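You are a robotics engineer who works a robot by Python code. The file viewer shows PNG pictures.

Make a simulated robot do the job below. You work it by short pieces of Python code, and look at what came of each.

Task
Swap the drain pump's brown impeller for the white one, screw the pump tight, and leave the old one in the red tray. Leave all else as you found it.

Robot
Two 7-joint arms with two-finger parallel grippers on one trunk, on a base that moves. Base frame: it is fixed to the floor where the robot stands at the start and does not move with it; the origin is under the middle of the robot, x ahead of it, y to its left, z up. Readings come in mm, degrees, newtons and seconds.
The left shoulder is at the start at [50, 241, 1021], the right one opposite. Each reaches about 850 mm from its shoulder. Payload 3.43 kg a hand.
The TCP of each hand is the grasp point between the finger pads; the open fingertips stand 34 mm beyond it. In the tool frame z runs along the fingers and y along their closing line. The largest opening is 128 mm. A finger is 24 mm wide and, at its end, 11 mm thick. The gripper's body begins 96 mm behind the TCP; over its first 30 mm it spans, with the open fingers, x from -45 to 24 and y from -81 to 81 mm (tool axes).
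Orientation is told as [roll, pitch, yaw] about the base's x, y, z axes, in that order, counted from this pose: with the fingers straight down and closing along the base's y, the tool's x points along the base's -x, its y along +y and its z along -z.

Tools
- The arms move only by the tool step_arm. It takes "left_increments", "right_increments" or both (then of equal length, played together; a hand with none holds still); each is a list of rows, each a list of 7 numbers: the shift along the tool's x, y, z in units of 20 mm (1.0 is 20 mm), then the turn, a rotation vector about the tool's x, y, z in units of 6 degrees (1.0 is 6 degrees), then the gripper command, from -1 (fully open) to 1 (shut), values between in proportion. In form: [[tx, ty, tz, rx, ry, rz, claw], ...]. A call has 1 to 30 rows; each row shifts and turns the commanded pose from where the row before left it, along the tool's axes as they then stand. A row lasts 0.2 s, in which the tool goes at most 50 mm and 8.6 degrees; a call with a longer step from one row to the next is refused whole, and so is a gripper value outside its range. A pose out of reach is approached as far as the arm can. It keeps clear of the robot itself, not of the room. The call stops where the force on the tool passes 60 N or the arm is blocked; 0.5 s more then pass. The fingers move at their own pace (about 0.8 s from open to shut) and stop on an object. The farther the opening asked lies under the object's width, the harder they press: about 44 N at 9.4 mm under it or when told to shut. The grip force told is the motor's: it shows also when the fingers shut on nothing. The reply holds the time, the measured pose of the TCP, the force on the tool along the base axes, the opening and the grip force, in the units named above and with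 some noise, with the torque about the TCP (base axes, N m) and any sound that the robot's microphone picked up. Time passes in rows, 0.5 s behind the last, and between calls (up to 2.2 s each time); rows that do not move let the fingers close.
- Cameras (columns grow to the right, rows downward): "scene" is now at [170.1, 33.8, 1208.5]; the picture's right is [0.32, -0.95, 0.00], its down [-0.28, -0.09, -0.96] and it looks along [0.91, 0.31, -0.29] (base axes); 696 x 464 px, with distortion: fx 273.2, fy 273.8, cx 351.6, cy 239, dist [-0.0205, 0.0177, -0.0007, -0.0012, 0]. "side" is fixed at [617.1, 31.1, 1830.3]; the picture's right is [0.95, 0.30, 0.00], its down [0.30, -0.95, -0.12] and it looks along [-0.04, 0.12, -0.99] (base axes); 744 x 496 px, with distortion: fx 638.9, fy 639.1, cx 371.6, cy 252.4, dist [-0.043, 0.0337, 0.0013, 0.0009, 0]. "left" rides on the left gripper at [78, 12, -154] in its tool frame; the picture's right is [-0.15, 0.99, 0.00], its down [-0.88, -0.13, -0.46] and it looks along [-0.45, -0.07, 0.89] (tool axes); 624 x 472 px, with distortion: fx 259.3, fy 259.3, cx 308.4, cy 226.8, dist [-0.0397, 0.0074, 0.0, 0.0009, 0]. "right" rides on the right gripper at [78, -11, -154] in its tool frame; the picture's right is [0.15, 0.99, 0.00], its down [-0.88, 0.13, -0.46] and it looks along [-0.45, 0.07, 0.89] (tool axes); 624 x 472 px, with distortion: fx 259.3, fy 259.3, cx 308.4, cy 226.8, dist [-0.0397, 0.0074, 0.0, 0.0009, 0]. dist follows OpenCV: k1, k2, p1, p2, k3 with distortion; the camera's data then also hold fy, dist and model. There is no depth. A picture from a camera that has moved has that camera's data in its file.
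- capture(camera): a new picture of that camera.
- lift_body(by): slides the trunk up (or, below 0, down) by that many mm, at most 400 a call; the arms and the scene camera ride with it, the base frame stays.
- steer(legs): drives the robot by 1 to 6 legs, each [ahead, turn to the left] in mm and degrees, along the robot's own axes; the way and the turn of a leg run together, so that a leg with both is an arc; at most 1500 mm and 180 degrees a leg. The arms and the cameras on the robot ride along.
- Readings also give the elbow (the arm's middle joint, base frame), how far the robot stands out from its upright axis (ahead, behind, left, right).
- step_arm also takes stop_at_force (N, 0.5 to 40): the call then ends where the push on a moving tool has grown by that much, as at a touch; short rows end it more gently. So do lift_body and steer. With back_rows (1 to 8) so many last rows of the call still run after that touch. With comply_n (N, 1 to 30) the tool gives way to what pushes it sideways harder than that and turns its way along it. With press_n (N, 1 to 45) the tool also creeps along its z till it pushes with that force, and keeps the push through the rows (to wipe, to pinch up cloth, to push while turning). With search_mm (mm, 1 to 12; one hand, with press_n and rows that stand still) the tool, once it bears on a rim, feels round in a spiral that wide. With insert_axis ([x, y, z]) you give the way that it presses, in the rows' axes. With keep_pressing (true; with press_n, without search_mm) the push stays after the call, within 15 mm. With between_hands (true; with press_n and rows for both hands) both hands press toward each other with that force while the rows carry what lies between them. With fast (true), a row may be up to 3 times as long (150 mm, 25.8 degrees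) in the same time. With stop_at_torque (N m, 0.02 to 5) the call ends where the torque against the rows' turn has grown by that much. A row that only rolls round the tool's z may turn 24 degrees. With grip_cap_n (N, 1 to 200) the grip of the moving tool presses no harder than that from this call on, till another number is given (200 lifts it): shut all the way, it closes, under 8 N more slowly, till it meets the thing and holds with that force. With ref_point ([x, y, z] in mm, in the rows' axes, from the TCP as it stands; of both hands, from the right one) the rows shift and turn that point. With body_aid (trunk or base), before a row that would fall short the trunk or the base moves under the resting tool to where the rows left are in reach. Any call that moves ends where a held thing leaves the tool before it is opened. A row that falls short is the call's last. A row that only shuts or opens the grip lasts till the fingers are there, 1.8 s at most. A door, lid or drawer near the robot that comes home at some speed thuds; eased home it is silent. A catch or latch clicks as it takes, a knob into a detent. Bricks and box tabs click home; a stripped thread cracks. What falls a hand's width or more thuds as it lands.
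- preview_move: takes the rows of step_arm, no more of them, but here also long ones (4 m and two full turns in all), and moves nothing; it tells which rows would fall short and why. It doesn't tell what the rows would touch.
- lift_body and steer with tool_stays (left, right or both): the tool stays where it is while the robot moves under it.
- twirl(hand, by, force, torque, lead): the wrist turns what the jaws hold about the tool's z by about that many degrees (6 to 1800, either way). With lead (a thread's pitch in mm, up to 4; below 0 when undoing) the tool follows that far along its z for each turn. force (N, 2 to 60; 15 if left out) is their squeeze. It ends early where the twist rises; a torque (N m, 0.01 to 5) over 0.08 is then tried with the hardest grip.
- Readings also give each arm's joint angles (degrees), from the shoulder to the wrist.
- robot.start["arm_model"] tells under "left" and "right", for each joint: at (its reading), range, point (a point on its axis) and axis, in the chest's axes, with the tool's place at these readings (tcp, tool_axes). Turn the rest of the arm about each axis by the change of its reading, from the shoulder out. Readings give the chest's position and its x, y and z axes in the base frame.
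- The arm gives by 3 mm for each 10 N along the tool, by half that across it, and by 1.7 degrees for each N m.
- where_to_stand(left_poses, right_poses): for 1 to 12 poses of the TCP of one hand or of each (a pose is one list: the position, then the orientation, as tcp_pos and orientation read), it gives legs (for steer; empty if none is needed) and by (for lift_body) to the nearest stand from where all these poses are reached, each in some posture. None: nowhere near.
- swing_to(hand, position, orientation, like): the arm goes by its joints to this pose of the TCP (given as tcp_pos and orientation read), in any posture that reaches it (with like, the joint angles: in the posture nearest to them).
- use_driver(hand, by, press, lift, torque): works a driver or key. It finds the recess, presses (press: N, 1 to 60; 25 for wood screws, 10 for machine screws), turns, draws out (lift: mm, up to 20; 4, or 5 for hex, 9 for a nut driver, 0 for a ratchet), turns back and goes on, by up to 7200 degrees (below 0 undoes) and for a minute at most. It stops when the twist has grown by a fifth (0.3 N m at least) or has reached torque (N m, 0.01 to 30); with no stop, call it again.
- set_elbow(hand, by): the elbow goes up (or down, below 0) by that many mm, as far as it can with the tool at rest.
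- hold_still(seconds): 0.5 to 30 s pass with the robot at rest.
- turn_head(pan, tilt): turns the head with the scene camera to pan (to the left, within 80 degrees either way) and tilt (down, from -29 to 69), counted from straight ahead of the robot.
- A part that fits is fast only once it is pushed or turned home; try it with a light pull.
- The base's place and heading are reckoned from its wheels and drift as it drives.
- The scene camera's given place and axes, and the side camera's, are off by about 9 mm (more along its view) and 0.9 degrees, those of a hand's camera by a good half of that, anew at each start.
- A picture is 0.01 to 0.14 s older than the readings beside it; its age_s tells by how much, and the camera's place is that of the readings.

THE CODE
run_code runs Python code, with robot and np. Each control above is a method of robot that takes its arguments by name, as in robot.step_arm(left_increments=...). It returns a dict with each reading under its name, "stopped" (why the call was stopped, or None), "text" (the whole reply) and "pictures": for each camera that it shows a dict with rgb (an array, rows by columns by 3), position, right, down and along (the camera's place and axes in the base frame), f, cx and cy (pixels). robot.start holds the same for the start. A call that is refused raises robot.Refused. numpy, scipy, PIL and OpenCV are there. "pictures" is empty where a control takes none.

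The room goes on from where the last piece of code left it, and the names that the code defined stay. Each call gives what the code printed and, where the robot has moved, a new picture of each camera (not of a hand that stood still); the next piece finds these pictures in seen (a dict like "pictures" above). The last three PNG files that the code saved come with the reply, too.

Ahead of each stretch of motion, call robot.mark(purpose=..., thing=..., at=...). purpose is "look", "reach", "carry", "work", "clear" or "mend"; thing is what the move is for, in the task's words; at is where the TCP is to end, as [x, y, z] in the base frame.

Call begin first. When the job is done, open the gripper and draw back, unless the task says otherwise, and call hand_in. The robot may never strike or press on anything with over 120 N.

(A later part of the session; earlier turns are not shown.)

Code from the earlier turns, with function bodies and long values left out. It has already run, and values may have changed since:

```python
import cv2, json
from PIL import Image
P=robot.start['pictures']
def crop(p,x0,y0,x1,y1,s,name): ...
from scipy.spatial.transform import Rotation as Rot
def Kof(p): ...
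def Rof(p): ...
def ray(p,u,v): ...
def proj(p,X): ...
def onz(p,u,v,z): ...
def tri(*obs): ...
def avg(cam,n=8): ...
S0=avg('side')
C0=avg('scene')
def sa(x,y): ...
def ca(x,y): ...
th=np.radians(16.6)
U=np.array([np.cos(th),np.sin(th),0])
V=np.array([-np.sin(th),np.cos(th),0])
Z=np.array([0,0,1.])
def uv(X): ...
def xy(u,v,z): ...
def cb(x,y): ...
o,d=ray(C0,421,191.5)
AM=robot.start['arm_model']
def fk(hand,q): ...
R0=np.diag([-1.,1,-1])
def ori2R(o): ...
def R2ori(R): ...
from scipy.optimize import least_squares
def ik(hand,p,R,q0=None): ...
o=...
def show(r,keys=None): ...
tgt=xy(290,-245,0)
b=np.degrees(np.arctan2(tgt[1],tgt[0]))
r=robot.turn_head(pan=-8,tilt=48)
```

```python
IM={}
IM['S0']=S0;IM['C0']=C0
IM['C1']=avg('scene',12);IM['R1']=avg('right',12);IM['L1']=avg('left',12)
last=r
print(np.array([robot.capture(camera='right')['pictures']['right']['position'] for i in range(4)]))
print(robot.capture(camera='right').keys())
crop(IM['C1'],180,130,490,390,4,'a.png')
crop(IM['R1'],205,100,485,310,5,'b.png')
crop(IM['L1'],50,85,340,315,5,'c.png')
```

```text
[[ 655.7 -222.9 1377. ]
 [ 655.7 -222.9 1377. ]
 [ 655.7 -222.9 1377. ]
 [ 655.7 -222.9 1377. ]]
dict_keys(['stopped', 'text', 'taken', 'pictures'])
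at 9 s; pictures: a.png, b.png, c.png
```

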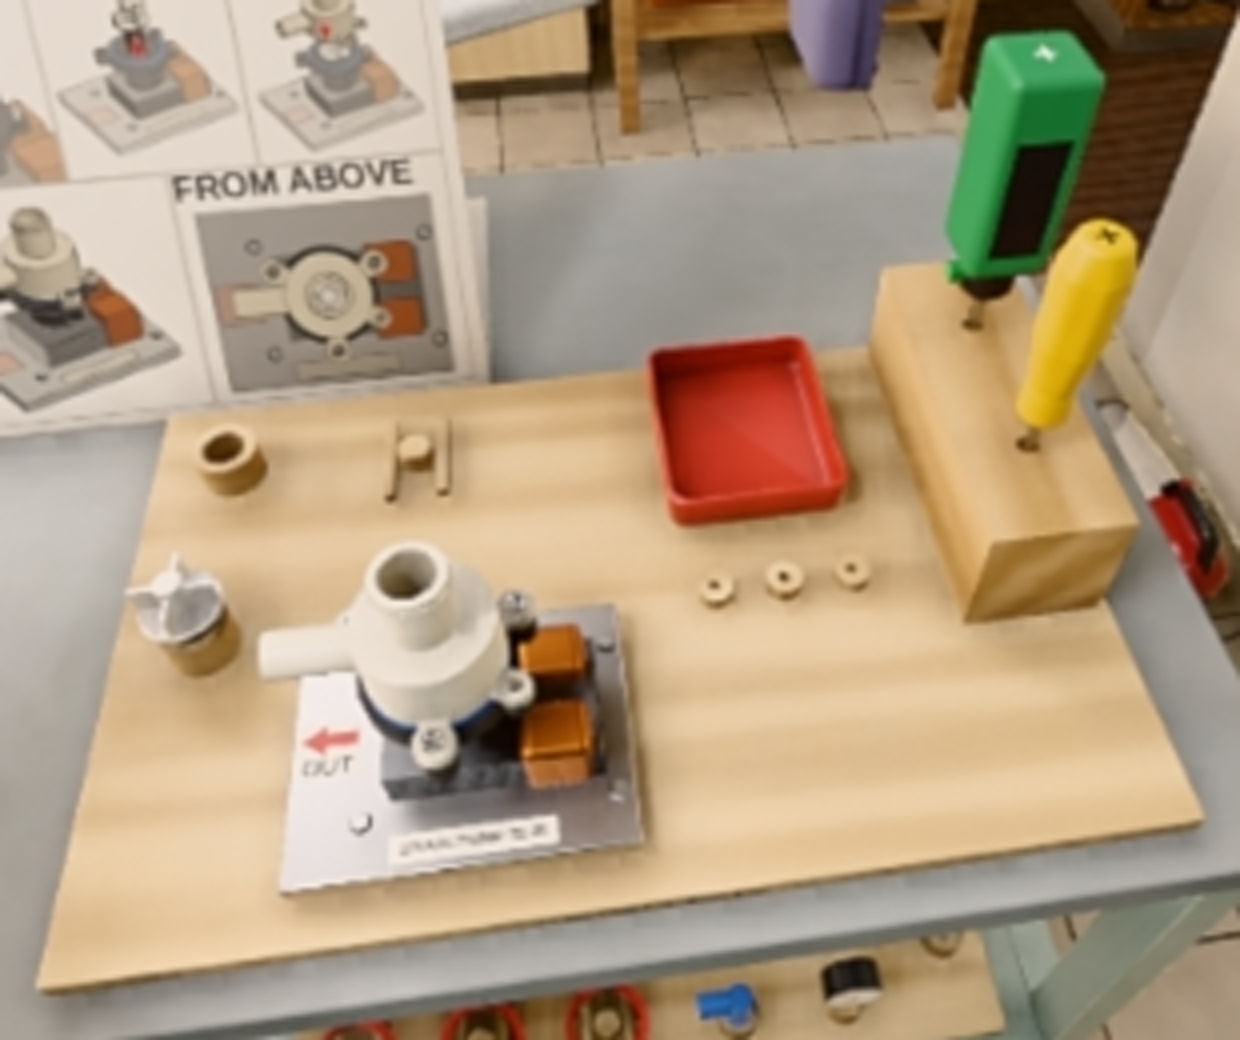

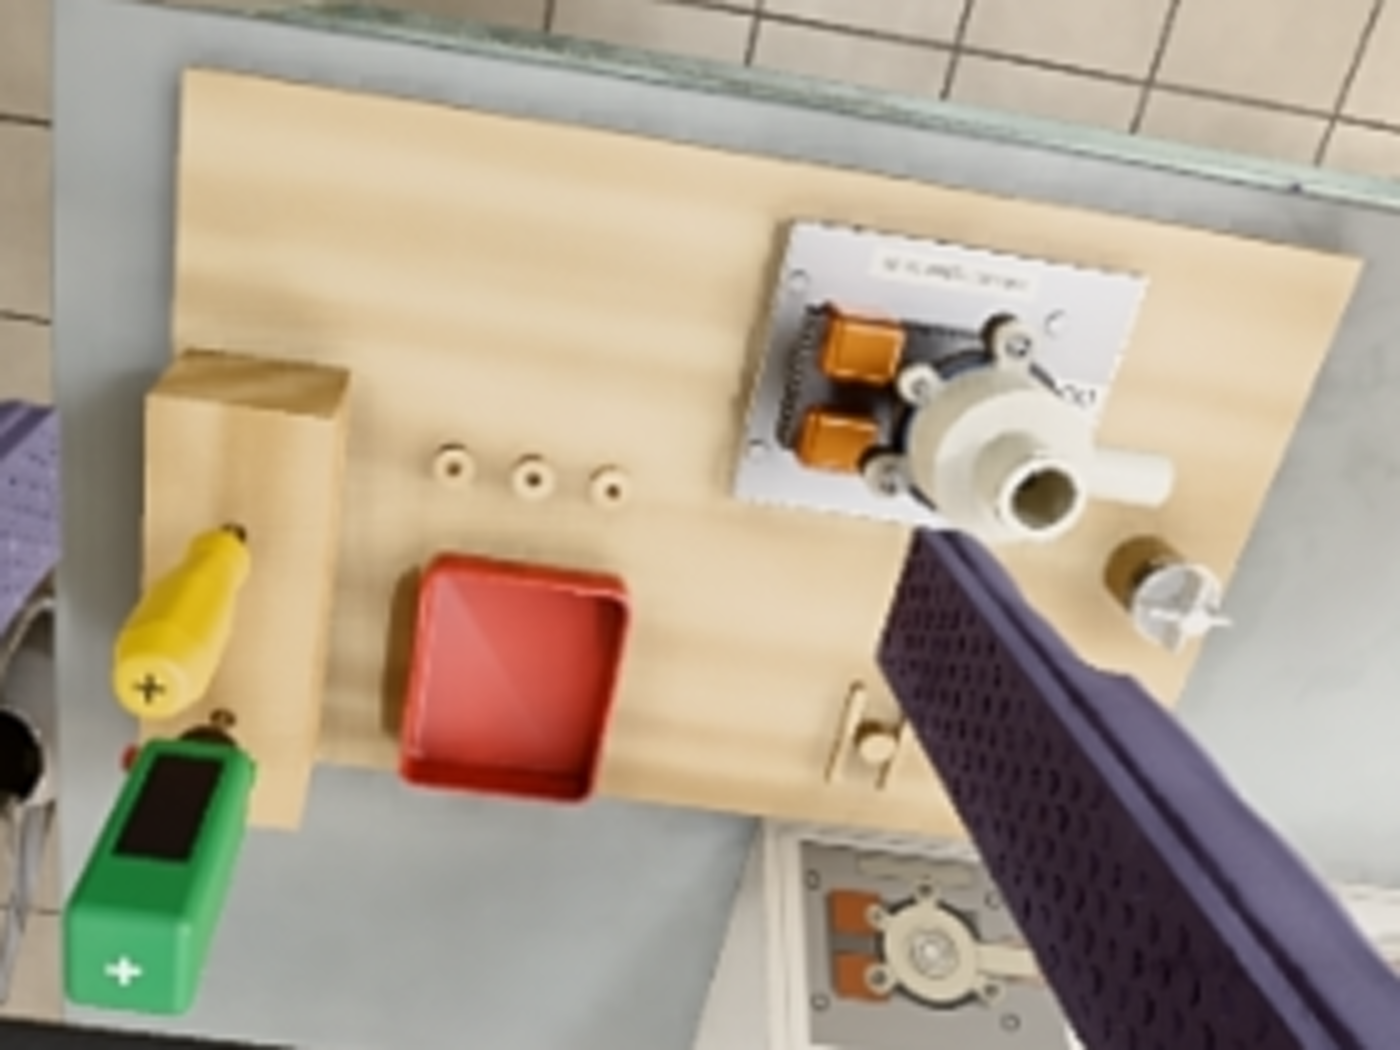

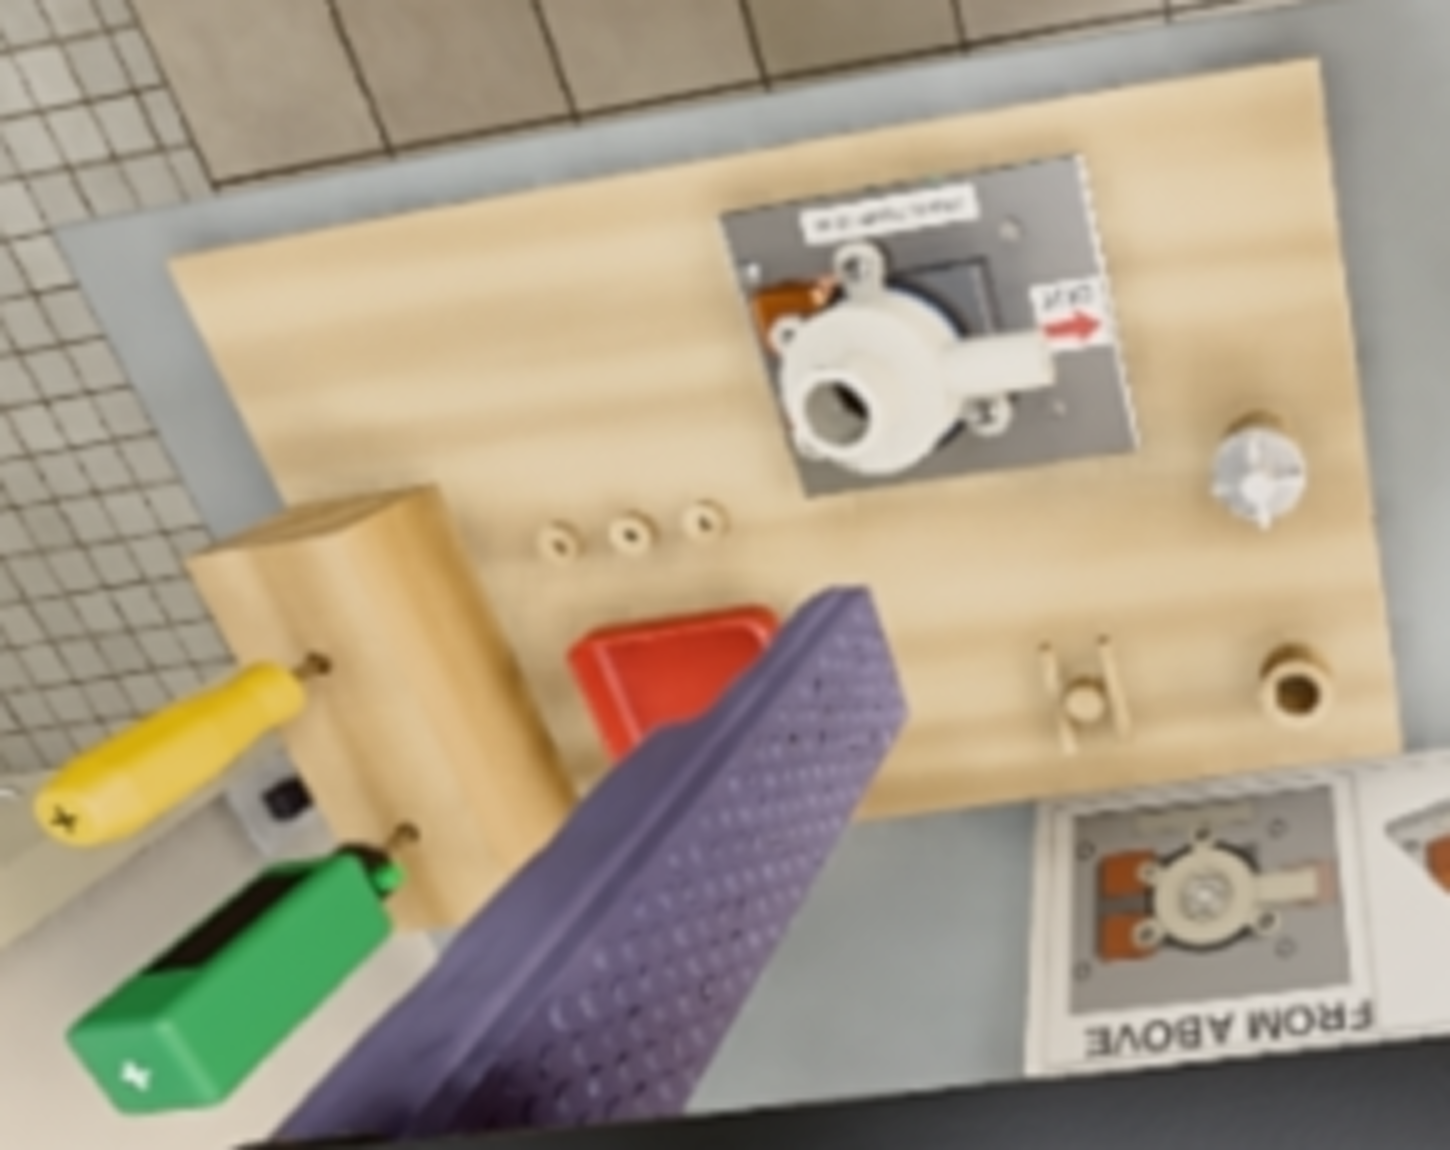

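```python
OBS={}  # (img,name)->(u,v,sigma)
def add(img,x0,y0,s,d,sig=0.5):
    for n,(x,y) in d.items(): OBS[(img,n)]=(x0+(x+.5)/s-.5,y0+(y+.5)/s-.5,sig)
add('S0',370,240,4,dict(b_nl=(41,46),b_fl=(818,64),imp=(438,160),cup=(709,170),h1=(404,822),h2=(403,916),h3=(402,1011),peg=(692,430)))
add('S0',380,300,9,dict(p_nl=(108,112),p_nr=(97,990),p_fl=(795,126),p_fr=(790,1003),inlet=(523,594),sA=(243,572),sB=(607,372),sC=(604,788),pin=(372,772)))
add('C0',280,180,4,dict(b_nl=(331,714),b_fl=(331,418),p_nl=(528,668),p_nr=(830,672),p_fl=(494,532),inlet=(669,377),cup=(396,417),h1=(828,537),h2=(885,537),h3=(947,537)),0.7)
add('C0',500,200,8,dict(etop=(355,116),ehole=(257,582),yhole=(424,702),ytop=(542,292),k_nl=(425,796),k_nr=(684,797),k_fl=(68,520),kb_nl=(372,1008)))
add('C1',180,130,4,dict(b_nl=(37,988),b_nr=(1203,818),b_fl=(168,418),p_nl=(280,890),p_nr=(643,840),p_fr=(613,604),inlet=(407,574),cup=(224,446),h1=(715,584),h2=(784,576),h3=(852,568),peg=(415,446),sA=(433,741),sC=(516,605),pin=(515,686),etop=(1045,53),ytop=(1107,235),ehole=(972,323),yhole=(1028,443),k_nl=(991,541),k_nr=(1138,523),k_fl=(883,268),kb_nl=(968,620)))
add('R1',205,100,5,dict(b_nl=(1363,262),b_nr=(184,69),p_nl=(1146,276),p_nr=(793,221),p_fr=(735,496),inlet=(1044,498),h1=(612,490),h2=(534,479),h3=(454,468),peg=(877,745),sA=(1015,345),sC=(886,476),pin=(919,386),etop=(123,970),ytop=(149,687),ehole=(223,718),k_nl=(334,418),k_nr=(147,394),k_fl=(301,829),kb_nl=(351,371)))
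add('L1',50,85,5,dict(b_nl=(1319,57),b_nr=(168,262),b_fl=(1402,750),p_nl=(1082,154),p_nr=(720,214),p_fr=(806,497),p_fl=(1138,449),inlet=(835,412),h1=(704,523),h2=(631,535),h3=(559,546),peg=(1084,703),cup=(1297,694),sA=(857,268),sB=(987,414),pin=(789,333),etop=(136,1076),ytop=(63,820),ehole=(405,832),yhole=(318,663),k_nl=(372,522),k_nr=(187,558)))
del OBS[('L1','k_nl')]
LEVEL=[['b_nl','b_nr','b_fl','kb_nl'],['p_nl','p_nr','p_fl','p_fr'],['h1','h2','h3'],['sA','sB','sC'],['k_nl','k_nr','k_fl','ehole','yhole']]
EXTRA=[]
OFF={c:np.zeros(6) for c in 'SCRL'}; PT={}; DI={}
def adj(p,d):
    q=dict(p); R=Rof(p); q['position']=np.array(p['position'])+R@d[:3]
    R=R@Rot.from_rotvec(np.radians(d[3:])).as_matrix(); q['right'],q['down'],q['along']=R.T; return q
def cam(k): return adj(IM[k],OFF[k[0]]+DI.get(k,0))
def BA(verbose=True):
    from collections import Counter
    cnt=Counter(n for _,n in OBS); names=[n for n in cnt if cnt[n]>1]; ims=sorted({k for k,_ in OBS})
    for n in names:
        if n not in PT: PT[n]=tri(*[(cam(k),*OBS[(k,m)][:2]) for k,m in OBS if m==n])[0]
    x0=np.r_[np.concatenate([OFF[c] for c in 'SCRL']),np.concatenate([DI.get(k,np.zeros(6)) for k in ims]),np.concatenate([PT[n] for n in names])]
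    per={k:[n for kk,n in OBS if kk==k and n in names] for k in ims}
    def un(x):
        return {c:x[6*i:6*i+6] for i,c in enumerate('SCRL')},{k:x[24+6*i:30+6*i] for i,k in enumerate(ims)},{n:x[24+6*len(ims)+3*i:][:3] for i,n in enumerate(names)}
    def f(x,rep=False):
        off,di,pt=un(x); res=[]
        for k in ims:
            if not per[k]: res.append(di[k]); continue
            o=np.array([OBS[(k,n)] for n in per[k]]); e=proj(adj(IM[k],off[k[0]]+di[k]),[pt[n] for n in per[k]])-o[:,:2]
            res.append((e/o[:,2:]).ravel())
            if rep: print(k,'rms %.2f'%np.sqrt((e**2).mean()),[(n,a.round(1)) for n,a in zip(per[k],e) if np.linalg.norm(a)>1.0])
            res.append(di[k]/(np.r_[8,8,8,.6,.6,.6] if k in('S0','C0') else np.r_[.4,.4,.4,.07,.07,.07]))
        for c in 'SC': res.append(off[c]/np.r_[5,5,8,.55,.55,.55])
        for c in 'RL': res.append(off[c]/np.r_[3,3,4,.3,.3,.3])
        for g in LEVEL:
            z=np.array([pt[n][2] for n in g if n in pt]); res.append((z-z.mean())/0.3)
        for e in EXTRA: res.append(np.ravel(e(off,pt)))
        return np.concatenate(res)
    s=least_squares(f,x0,loss='soft_l1',f_scale=2,max_nfev=25)
    off,di,pt=un(s.x);OFF.update(off);DI.update(di);PT.update(pt)
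    sd=un(np.sqrt(np.diag(np.linalg.inv(s.jac.T@s.jac))))
    if verbose:
        f(s.x,True)
        for c in 'SCRL': print(c,OFF[c],sd[0][c])
        for n in names: print(n,uv(PT[n]),sd[2][n])
BA()
crop(IM['R1'],150,160,450,260,4,'a.png');crop(IM['L1'],170,160,470,260,4,'b.png')
```

```text
C0 rms 0.24 []
C1 rms 0.20 []
L1 rms 0.25 []
R1 rms 0.26 []
S0 rms 0.19 []
S [ 0.93  1.29 -3.17 -0.16  0.03  0.15] [4.49 4.49 6.45 0.43 0.43 0.42]
C [ 5.73  2.54  8.78 -0.69  0.03 -0.01] [2.61 2.82 2.91 0.23 0.23 0.19]
R [ 1.96 -2.05  1.5   0.13  0.22  0.09] [2.76 2.38 2.87 0.22 0.22 0.2 ]
L [ 0.71  2.38 -2.67 -0.03 -0.18 -0.23] [2.67 2.47 2.9  0.21 0.21 0.21]
b_nl [616.11 -30.33 826.38] [3.01 3.31 6.31]
b_fl [925.56 -33.95 826.39] [4.62 4.1  6.32]
cup [874.42 -78.82 851.79] [4.23 3.57 6.35]
h1 [ 757.37 -328.3   836.12] [3.78 2.78 6.19]
h2 [ 757.03 -363.2   836.13] [3.86 2.88 6.19]
h3 [ 756.56 -398.44  836.13] [3.94 3.03 6.19]
peg [ 869.1  -178.91  839.99] [4.34 3.05 6.46]
p_nl [ 634.99 -126.79  839.24] [2.97 2.81 6.06]
p_nr [ 633.81 -275.66  839.18] [3.06 2.65 6.06]
p_fl [ 753.7  -128.44  839.25] [3.47 3.01 6.07]
p_fr [ 751.93 -276.37  839.29] [3.65 2.7  6.07]
inlet [ 693.03 -201.37  968.25] [2.95 2.47 4.83]
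sA [ 655.62 -201.39  909.63] [2.92 2.53 5.37]
sB [ 713.23 -169.28  909.61] [3.16 2.67 5.38]
sC [ 712.   -234.99  909.58] [3.21 2.56 5.37]
pin [ 674.93 -232.73  909.55] [3.03 2.52 5.43]
etop [ 859.93 -484.76 1054.95] [4.79 3.22 4.35]
ehole [ 859.41 -484.26  897.71] [4.99 3.4  5.68]
yhole [ 774.25 -483.22  897.69] [4.31 3.47 5.67]
ytop [ 772.11 -484.51 1025.39] [4.05 3.29 4.52]
k_nl [ 720.78 -446.53  897.66] [3.75 3.24 5.67]
k_nr [ 720.81 -516.43  897.6 ] [3.94 3.74 5.67]
k_fl [ 911.89 -448.34  897.67] [5.46 3.23 5.68]
kb_nl [ 723.2  -449.37  826.49] [4.01 3.43 6.31]
b_nr [ 610.78 -521.94  826.36] [3.44 4.14 6.32]
at 9 s; pictures: a.png, b.png
```

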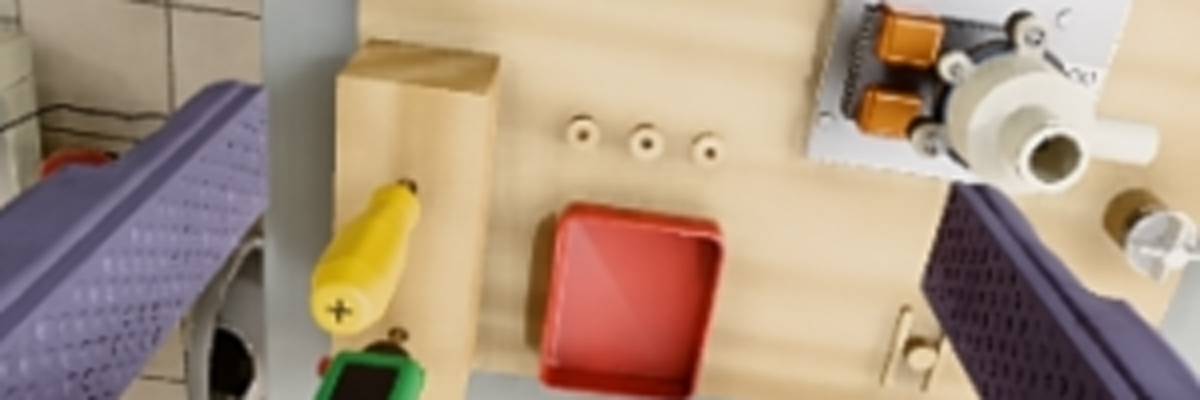

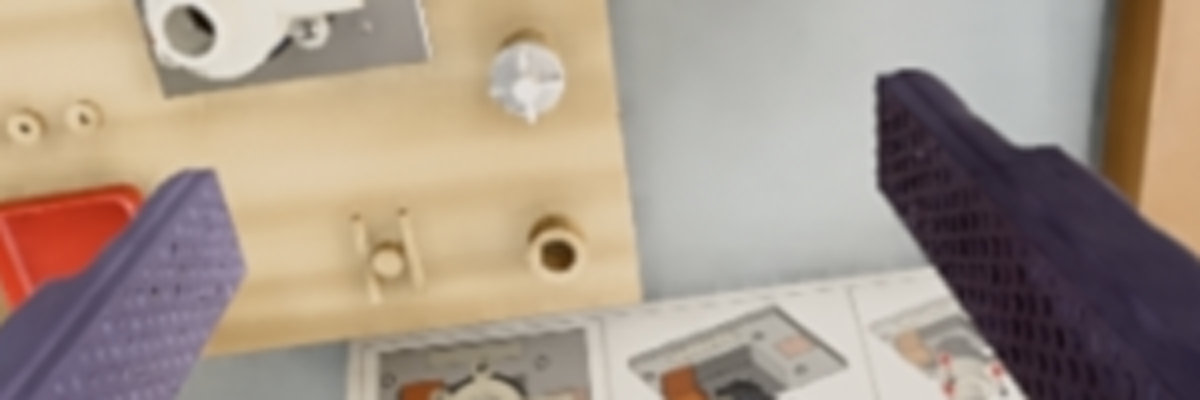

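```python
TC={'R':dict(IM['R1'],position=np.array([78,-11.5,-154.])),'L':dict(IM['L1'],position=np.array([78,11.7,-154.]))}
for c,h in (('R','right'),('L','left')):
    Rt=np.array(AM[h]['tool_axes']).T; M=Rt.T@Rof(P[h]); M2=ori2R(last[h+'_orientation']).T@Rof(IM[c+'1'])
    print(np.degrees(Rot.from_matrix(M.T@M2).as_rotvec()))
    M=Rot.from_matrix([M,M,M2]).mean().as_matrix()
    TC[c]['right'],TC[c]['down'],TC[c]['along']=M.T
def px(x0,y0,s,x,y): return (x0+(x+.5)/s-.5,y0+(y+.5)/s-.5)
FT={'R':[px(150,160,4,*q) for q in [(264,85),(266,206),(951,182),(921,286)]],'L':[px(170,160,4,*q) for q in [(215,169),(247,271),(877,77),(878,187)]]}
for c in 'RL':
    print(c,[onz(adj(TC[c],OFF[c]),*q,34) for q in FT[c]])
def fing(off,pt):
    res=[]
    for c in 'RL':
        X=np.array([onz(adj(TC[c],off[c]),*q,34)[:2] for q in FT[c]])
        res+= [(X[0,0]+X[1,0])/2/0.5,(X[2,0]+X[3,0])/2/0.5,X[:,1].mean()/0.3,((X[2,1]+X[3,1]-X[0,1]-X[1,1])/2-128)/1.0]
    return res
EXTRA.append(fing)
BA()
for c in 'RL':
    print(c,[onz(adj(TC[c],OFF[c]),*q,34) for q in FT[c]])
print(robot.preview_move(right_increments=[[0,0,1,0,0,0,-1]]))
```

```text
[ 0.1  -0.01  0.18]
[-0.03 -0.05 -0.11]
R [array([ 13.53, -68.82,  34.  ]), array([-11.15, -68.73,  34.  ]), array([13.09, 62.64, 34.  ]), array([-9.91, 63.01, 34.  ])]
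L [array([ 11.48, -66.43,  34.  ]), array([-11.59, -66.38,  34.  ]), array([11.82, 63.81, 34.  ]), array([-11.02,  63.89,  34.  ])]
C0 rms 0.24 []
C1 rms 0.20 []
L1 rms 0.25 []
R1 rms 0.27 []
S0 rms 0.18 []
S [ 1.4   1.43 -0.37 -0.11  0.04  0.15] [4.51 4.48 5.87 0.43 0.43 0.42]
C [ 3.41  2.72 12.85 -0.7  -0.05  0.03] [1.68 1.86 1.48 0.23 0.21 0.16]
R [ 4.24 -0.71  6.62  0.17  0.31  0.12] [0.88 0.79 1.35 0.2  0.22 0.15]
L [ 1.62  1.95  0.75 -0.07 -0.1  -0.18] [0.76 0.79 1.28 0.2  0.18 0.14]
b_nl [618.18 -28.8  825.95] [1.48 1.42 3.28]
b_fl [926.15 -32.32 825.95] [2.45 1.95 3.3 ]
cup [875.18 -77.05 851.31] [2.21 1.62 3.62]
h1 [ 758.66 -325.2   835.56] [1.83 1.21 3.13]
h2 [ 758.31 -359.89  835.56] [1.88 1.28 3.13]
h3 [ 757.84 -394.91  835.57] [1.93 1.37 3.13]
peg [ 869.86 -176.63  839.39] [2.22 1.37 3.69]
p_nl [ 636.96 -124.81  838.7 ] [1.41 1.14 3.01]
p_nr [ 635.79 -272.88  838.64] [1.45 1.11 3.  ]
p_fl [ 755.06 -126.43  838.71] [1.71 1.28 3.01]
p_fr [ 753.25 -273.58  838.75] [1.76 1.17 3.01]
inlet [ 694.66 -199.22  967.03] [1.21 0.87 2.29]
sA [ 657.47 -199.14  908.71] [1.28 0.95 2.57]
sB [ 714.74 -167.19  908.69] [1.44 1.05 2.59]
sC [ 713.55 -232.56  908.66] [1.44 1.02 2.58]
pin [ 676.68 -230.31  908.62] [1.34 0.96 2.68]
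etop [ 860.21 -480.76 1053.27] [2.29 1.34 2.25]
ehole [ 859.92 -480.17  896.85] [2.54 1.59 2.91]
yhole [ 775.31 -479.17  896.82] [2.22 1.63 2.91]
ytop [ 773.08 -480.54 1023.84] [1.85 1.32 2.29]
k_nl [ 722.21 -442.76  896.79] [1.83 1.42 2.9 ]
k_nr [ 722.19 -512.15  896.73] [1.94 1.71 2.9 ]
k_fl [ 912.01 -444.44  896.8 ] [2.9  1.58 2.91]
kb_nl [ 724.58 -445.49  826.05] [2.18 1.71 3.29]
b_nr [ 612.92 -517.53  825.92] [1.78 2.07 3.29]
R [array([ 11.99, -64.45,  34.  ]), array([-12.14, -64.36,  34.  ]), array([11.5 , 64.18, 34.  ]), array([-11.01,  64.54,  34.  ])]
L [array([ 11.12, -64.06,  34.  ]), array([-11.57, -64.03,  34.  ]), array([11.38, 63.99, 34.  ]), array([-11.1 ,  64.08,  34.  ])]
{'stopped': None, 'text': 'every row is in reach', 'every row is in reach': '', 'pictures': {}}
at 9 s; pictures: scene, side
```

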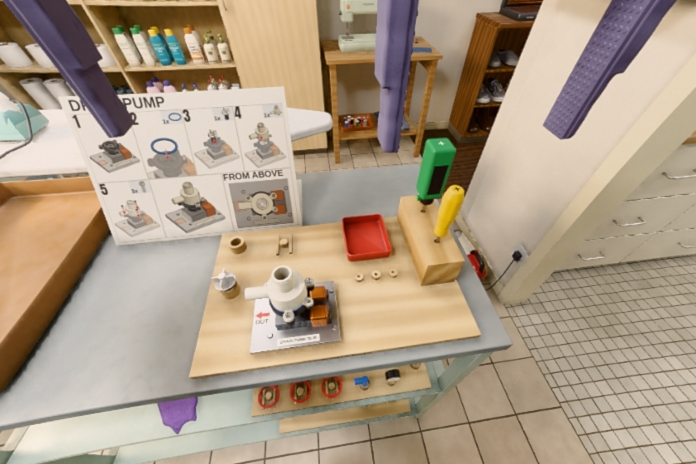

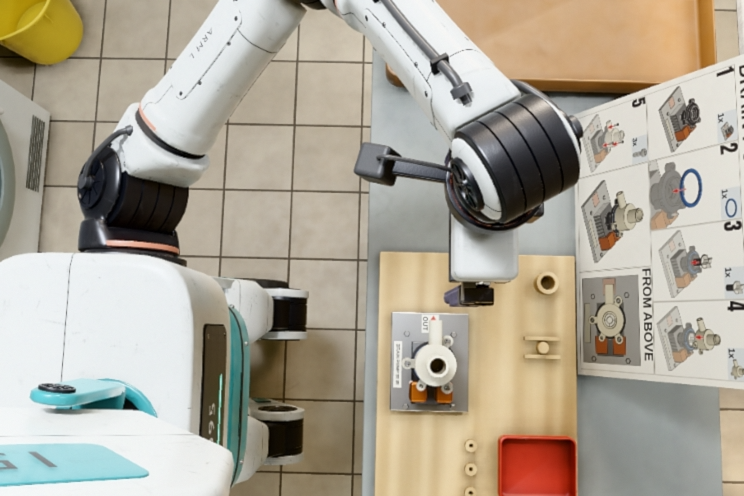

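```python
def T(*a):
    X,e=tri(*[(cam(k),*q) for k,q in a]); return uv(X),e
c0=lambda x,y:('C0',px(500,200,8,x,y)); c1=lambda x,y:('C1',px(180,130,4,x,y)); r1=lambda x,y:('R1',px(205,100,5,x,y)); l1=lambda x,y:('L1',px(50,85,5,x,y))
print('pad TL',T(c0(340,234),c1(1018,147),r1(188,861),l1(213,952)))
print('pad TR',T(c0(420,234),c1(1072,142),r1(114,855),l1(143,970)))
print('pad BL',T(c0(300,428),c1(991,258),r1(224,762)))
print('pad BR',T(c0(378,428),c1(1037,254),r1(156,756)))
print('green',T(c0(224,474),c1(955,272),l1(390,878)))
print('red',T(c0(382,478),r1(126,758)))
print('body bot NL',T(c0(272,462),c1(972,277),r1(236,746)))
print('body bot NR',T(c0(392,458),c1(1045,268),r1(141,741)))
for q in [(66,915),(184,922),(186,1012),(68,1002)]: print(uv(onz(cam('R1'),*r1(*q)[1],1051)))
print('imp',T(('S0',px(370,240,4,438,160)),c1(174,580),r1(1193,622),l1(1260,487)))
crop(IM['R1'],205,230,275,310,12,'a.png');crop(IM['L1'],55,235,145,315,12,'b.png');crop(IM['C1'],400,130,475,220,11,'c.png')
```

```text
pad TL (array([ 837.31, -466.82, 1021.37]), array([1.04, 1.35, 1.97, 4.1 ]))
pad TR (array([ 838.2 , -491.97, 1022.23]), array([0.15, 0.39, 1.33, 1.12]))
pad BL (array([ 839.75, -468.88,  959.19]), array([0.72, 0.8 , 1.2 ]))
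pad BR (array([ 841.04, -493.73,  958.27]), array([0.73, 0.43, 0.69]))
green (array([ 861.01, -463.36,  934.47]), array([0.46, 0.47, 0.56]))
red (array([ 859.4 , -511.66,  934.45]), array([1.05, 1.05]))
body bot NL (array([ 842.15, -464.85,  945.9 ]), array([0.26, 1.06, 1.22]))
body bot NR (array([ 842.62, -501.61,  947.36]), array([0.59, 0.76, 0.36]))
[ 842.64 -499.28 1051.  ]
[ 840.34 -462.53 1051.  ]
[ 877.77 -461.32 1051.  ]
[ 878.8  -499.62 1051.  ]
imp (array([766.89, -76.37, 881.66]), array([1.35, 2.01, 0.79, 1.7 ]))
at 9 s; pictures: a.png, b.png, c.png
```

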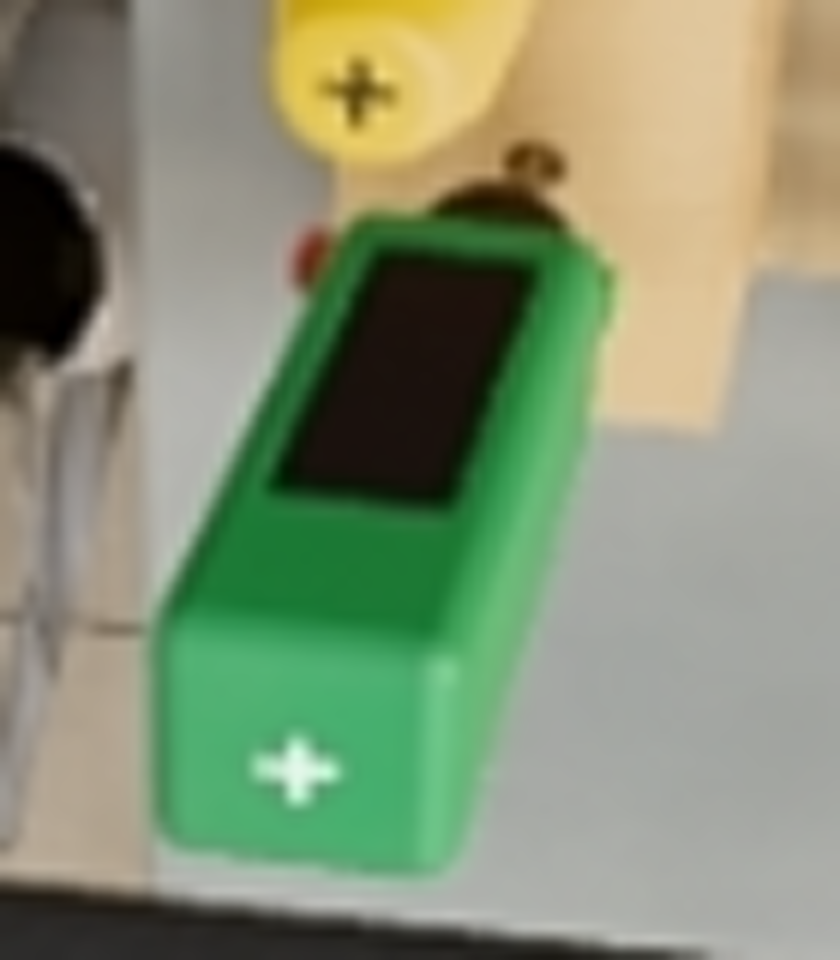

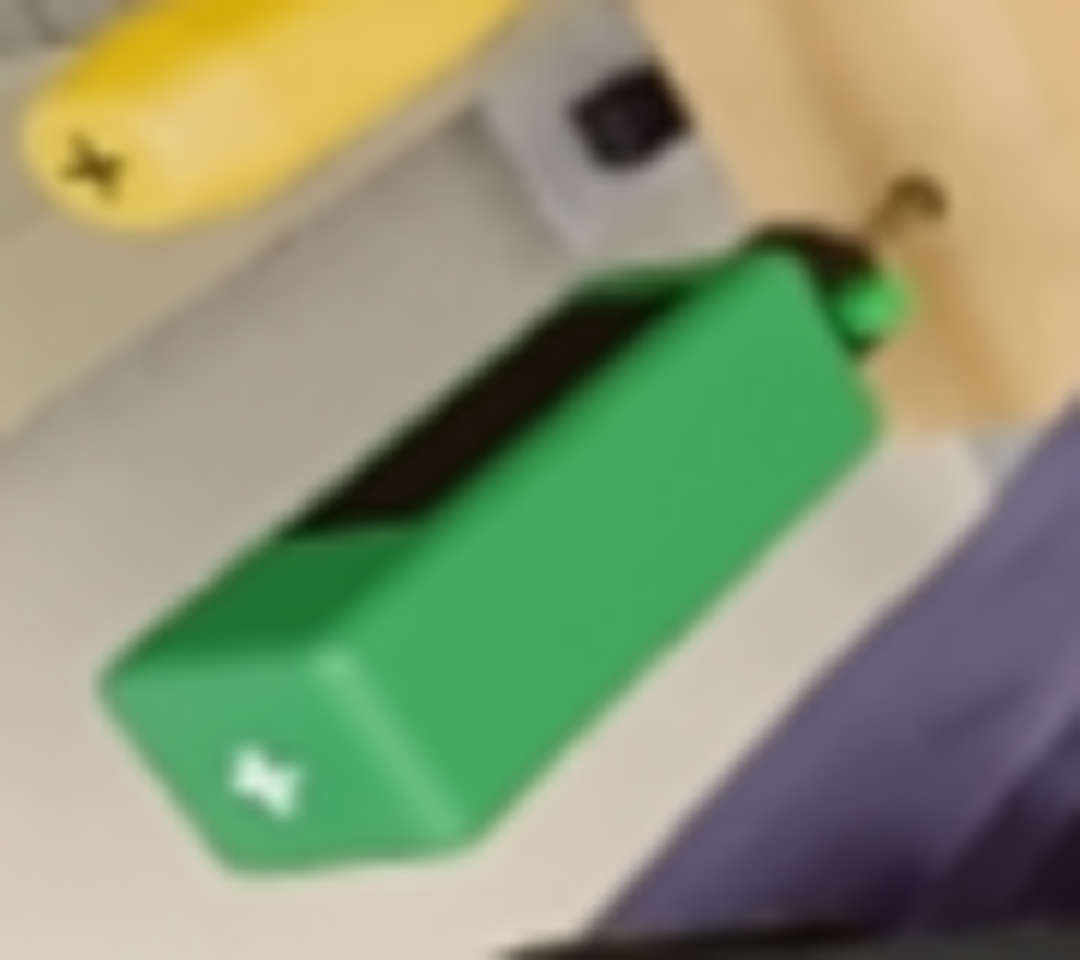

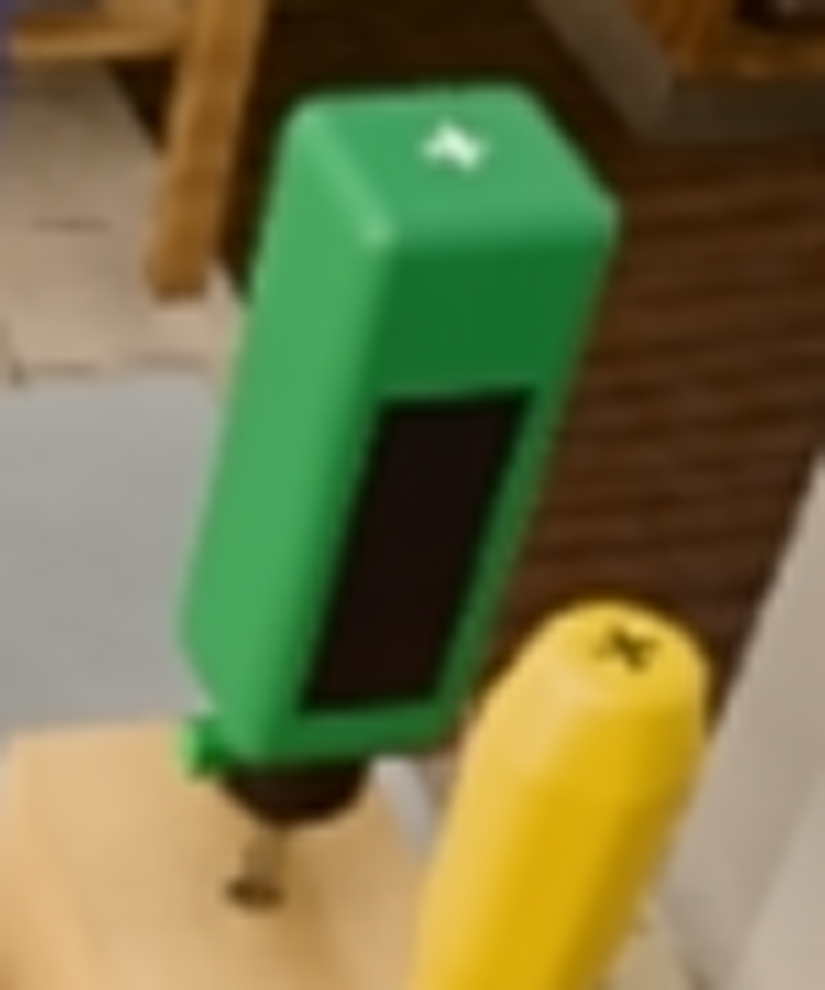

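```python
TH=16.0  # table heading in the base frame
def Rd(yaw,tilt=0):  # yaw relative to the table, tilt swings the fingers toward that azimuth
    return Rot.from_euler('z',TH+yaw,degrees=True).as_matrix()@Rot.from_euler('y',-tilt,degrees=True).as_matrix()@R0
CH=[]
def chest(r):
    CH.append((np.array(r['chest position']),np.array(r['chest axes']).T)); return CH[-1]
def meas(r,h):
    p=np.array(r[h+'_tcp_pos']);R=ori2R(r[h+'_orientation']); return p,R
def fkw(r,h):
    c,A=np.array(r['chest position']),np.array(r['chest axes']).T; a,b,_=fk(h,r[h+'_joint angles']); return c+A@a,A@b
def ikw(h,p,R):
    c,A=np.array(last['chest position']),np.array(last['chest axes']).T
    q,e,el=ik(h,A.T@(p-c),A.T@R,last[h+'_joint angles']); return q.round(),round(e,1),uv(c+A@el).round()
def claw(w): return float(np.clip(1-w/64,-1,1))
CUR={h:meas(last,h) for h in('left','right')}; GR={'left':-1.,'right':-1.}
def path(h,wps,n=None,speed=30,rot=7,blend=0):
    p0,Ra=CUR[h]; ps=[p0]+[np.array(w[0],float) for w in wps]; Rs=[Ra]
    for w in wps: Rs.append(Rs[-1] if w[1] is None else w[1])
    d=[max(np.linalg.norm(ps[i+1]-ps[i])/speed,np.degrees(Rot.from_matrix(Rs[i].T@Rs[i+1]).magnitude())/rot,1e-3) for i in range(len(wps))]
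    s=np.r_[0,np.cumsum(d)]
    if n is None: return int(np.ceil(s[-1]))+1
    from scipy.spatial.transform import Slerp
    sl=Slerp(s,Rot.from_matrix(Rs)); w=np.ones(n)
    if n>=3: w[0]=w[-1]=0.5
    t=np.clip(np.r_[0,np.cumsum(w)]/w.sum()*s[-1],0,s[-1])
    Pp=np.stack([np.interp(t,s,np.array(ps)[:,i]) for i in range(3)],1)
    for _ in range(blend): Pp[1:-1]=(Pp[:-2]+2*Pp[1:-1]+Pp[2:])/4
    Rr=sl(t).as_matrix()
    return [list(Rr[i].T@(Pp[i+1]-Pp[i])/20)+list(np.degrees(Rot.from_matrix(Rr[i].T@Rr[i+1]).as_rotvec())/6) for i in range(n)],(ps[-1],Rs[-1])
def rep(r,hs=('left','right')):
    print('t',r.get('clock'),'stopped:',r['stopped'],'chest',uv(r['chest position']))
    for h in hs:
        o=np.array(r[h+'_orientation'])-[0,0,TH]
        print(' ',h,uv(r[h+'_tcp_pos']),'fk',uv(fkw(r,h)[0]),'cur',uv(CUR[h][0]),o,'F',uv(r[h+'_force']),'T',uv(r[h+'_ft_torque']),'w',r[h+'_grip_width'],r[h+'_finger_force'],np.round(r[h+'_joint angles']))
    for k in r:
        if k not in robot.start and k!='pictures': print('  ',k,':',r[k])
LOG=[]
def go(left=None,right=None,gl=None,gr=None,speed=30,rot=7,blend=0,n=None,hold=0,preview=False,tail=None,quiet=False,**kw):
    global last
    W={h:w for h,w in(('left',left),('right',right)) if w is not None}; G={'left':gl,'right':gr}
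    if n is None: n=max(path(h,w,None,speed,rot) for h,w in W.items())
    args={};ends={}
    for h,w in W.items():
        rows,ends[h]=path(h,w,n,speed,rot,blend); g=GR[h] if G[h] is None else G[h]
        rows=rows+[[0]*6]*hold+([list(ends[h][1].T@np.array(t)/20)+[0,0,0] for t in tail] if tail else [])
        args[h+'_increments']=[[float(a) for a in x]+[g] for x in rows]
    if preview: print(n,robot.preview_move(**args)['text']); return
    r=robot.step_arm(**args,**kw); last=r; LOG.append(r)
    for h in W:
        if G[h] is not None: GR[h]=G[h]
        sync(r,h,None if (r['stopped'] or tail or 'press_n' in kw or 'comply_n' in kw) else ends[h])
    if not quiet: rep(r,W)
    return r
def sync(r,h,exp=None):
    p,R=meas(r,h)
    if exp is None or np.linalg.norm(exp[0]-p)>5: CUR[h]=(p,R)
    else: CUR[h]=(0.7*exp[0]+0.3*p,Rot.from_matrix([exp[1],R]).mean([.6,.4]).as_matrix())
print(uv(last['chest position']))
for h,p,R in [('right',(860,-480,1110),Rd(-90)),('right',(860,-480,1000),Rd(-90)),('right',(657,-199,1100),Rd(-180)),('right',(715,-167,1070),Rd(-180)),('right',(758,-395,1000),Rd(-180)),('left',(657,-185,1040),Rd(-90,55)),('left',(657,-100,1080),Rd(-90,55)),('left',(657,-185,1040),Rd(-75,55)),('left',(694,-199,950),Rd(-90)),('left',(850,-360,900),Rd(-90)),('left',(850,-360,900),Rd(-45))]:
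    print(h,p,ikw(h,xy(*p),R))
go(right=[(xy(860,-480.5,1115),Rd(-90))],gr=claw(64),preview=True)
```

```text
[ 298.07 -246.95 1171.  ]
right (860, -480, 1110) (array([ 118.,   27., -109.,   62.,  -66.,   97.,  -58.]), np.float64(0.0), array([ 597., -618., 1300.]))
right (860, -480, 1000) (array([ 105.,   33., -104.,   71.,  -76.,   89.,  -53.]), np.float64(0.0), array([ 607., -642., 1237.]))
right (657, -199, 1100) (array([ 130.,    3., -103.,   91.,  -49.,   81.,   80.]), np.float64(0.0), array([ 585., -489., 1369.]))
right (715, -167, 1070) (array([ 120.,   -4., -103.,   75.,  -57.,   85.,   74.]), np.float64(0.0), array([ 614., -450., 1322.]))
right (758, -395, 1000) (array([ 111.,   34., -106.,   99.,  -73.,   84.,   62.]), np.float64(0.0), array([ 597., -647., 1262.]))
left (657, -185, 1040) (array([ 71.,  63., -68., 127., 116., -52., -37.]), np.float64(0.0), array([ 503.,  261., 1128.]))
left (657, -100, 1080) (array([ 80.,  78., -70., 123., 135., -62., -52.]), np.float64(0.0), array([ 439.,  291., 1163.]))
left (657, -185, 1040) (array([ 85.,  69., -83., 138.,  99., -38., -11.]), np.float64(0.0), array([ 483.,  275., 1162.]))
left (694, -199, 950) (array([ 101.,   23., -100.,  107.,   98.,  -82.,   -7.]), np.float64(0.0), array([ 640.,   94., 1224.]))
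left (850, -360, 900) (array([ 86., -23., -90.,  23.,  87., -87., -43.]), np.float64(5.8), array([ 626., -149., 1152.]))
left (850, -360, 900) (array([ 86., -23., -90.,  23.,  87., -87.,   2.]), np.float64(5.8), array([ 626., -149., 1152.]))
14 every row is in reach
at 9 s; pictures: scene, side
```

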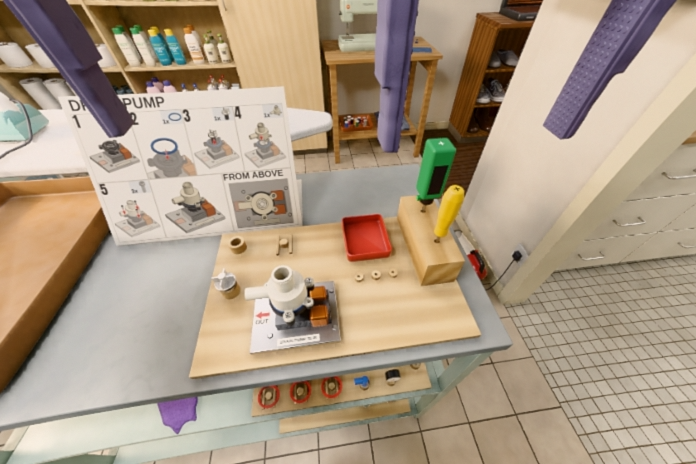

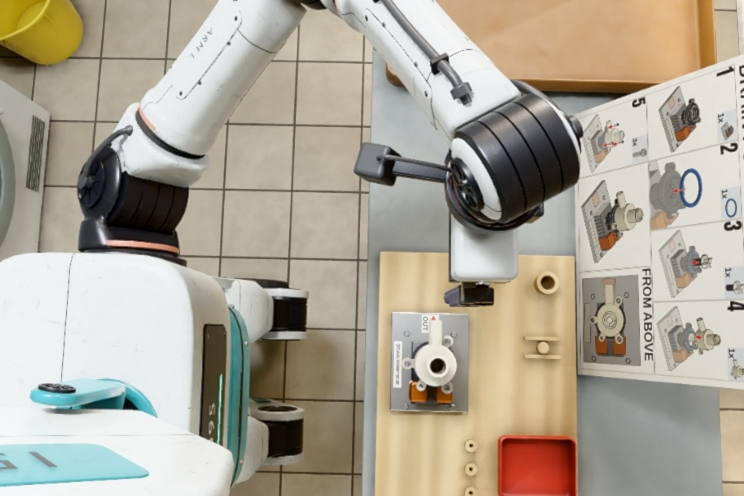

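```python
robot.mark(purpose='reach',thing='electric screwdriver',at=xy(860,-480.5,1000).tolist())
r=go(right=[(xy(860,-480.5,1105),Rd(-90))],gr=claw(64))
RD={}
def snap(k,n=8):
    IM[k]=avg({'R':'right','L':'left','C':'scene','S':'side'}[k[0]],n); RD[k]=last; return IM[k]
snap('R2')
def overlay(k,x0,y0,x1,y1,s,name,pts=None):
    c=crop(IM[k],x0,y0,x1,y1,s,name).copy(); p=cam(k)
    for n,X in (PT if pts is None else pts).items():
        if (X-p['position'])@p['along']<50: continue
        q=(proj(p,X)[0]-[x0,y0]+.5)*s-.5
        if np.all(np.abs(q)<5000):
            cv2.circle(c,tuple(int(round(a)) for a in q),2,(255,0,255),-1); cv2.putText(c,n,(int(q[0])+12,int(q[1])-12),0,0.45,(255,0,255),1)
    Image.fromarray(c).save(name)
overlay('R2',150,0,480,310,4,'a.png')
```

```text
t 12.6 stopped: None chest [ 297.95 -247.02 1171.  ]
  right [ 858.57 -482.39 1105.  ] fk [ 858.95 -481.33 1104.6 ] cur [ 859.57 -481.07 1105.  ] [ -0.2   0.1 -90.2] F [-0.19  0.06  0.2 ] T [0.02 0.01 0.02] w 64.1 0.1 [ 118.   28. -109.   63.  -66.   97.  -58.]
   right joints allow a turn about the tool's z of : [240.0, -110.0]
at 13 s; pictures: scene, right, side, a.png
```

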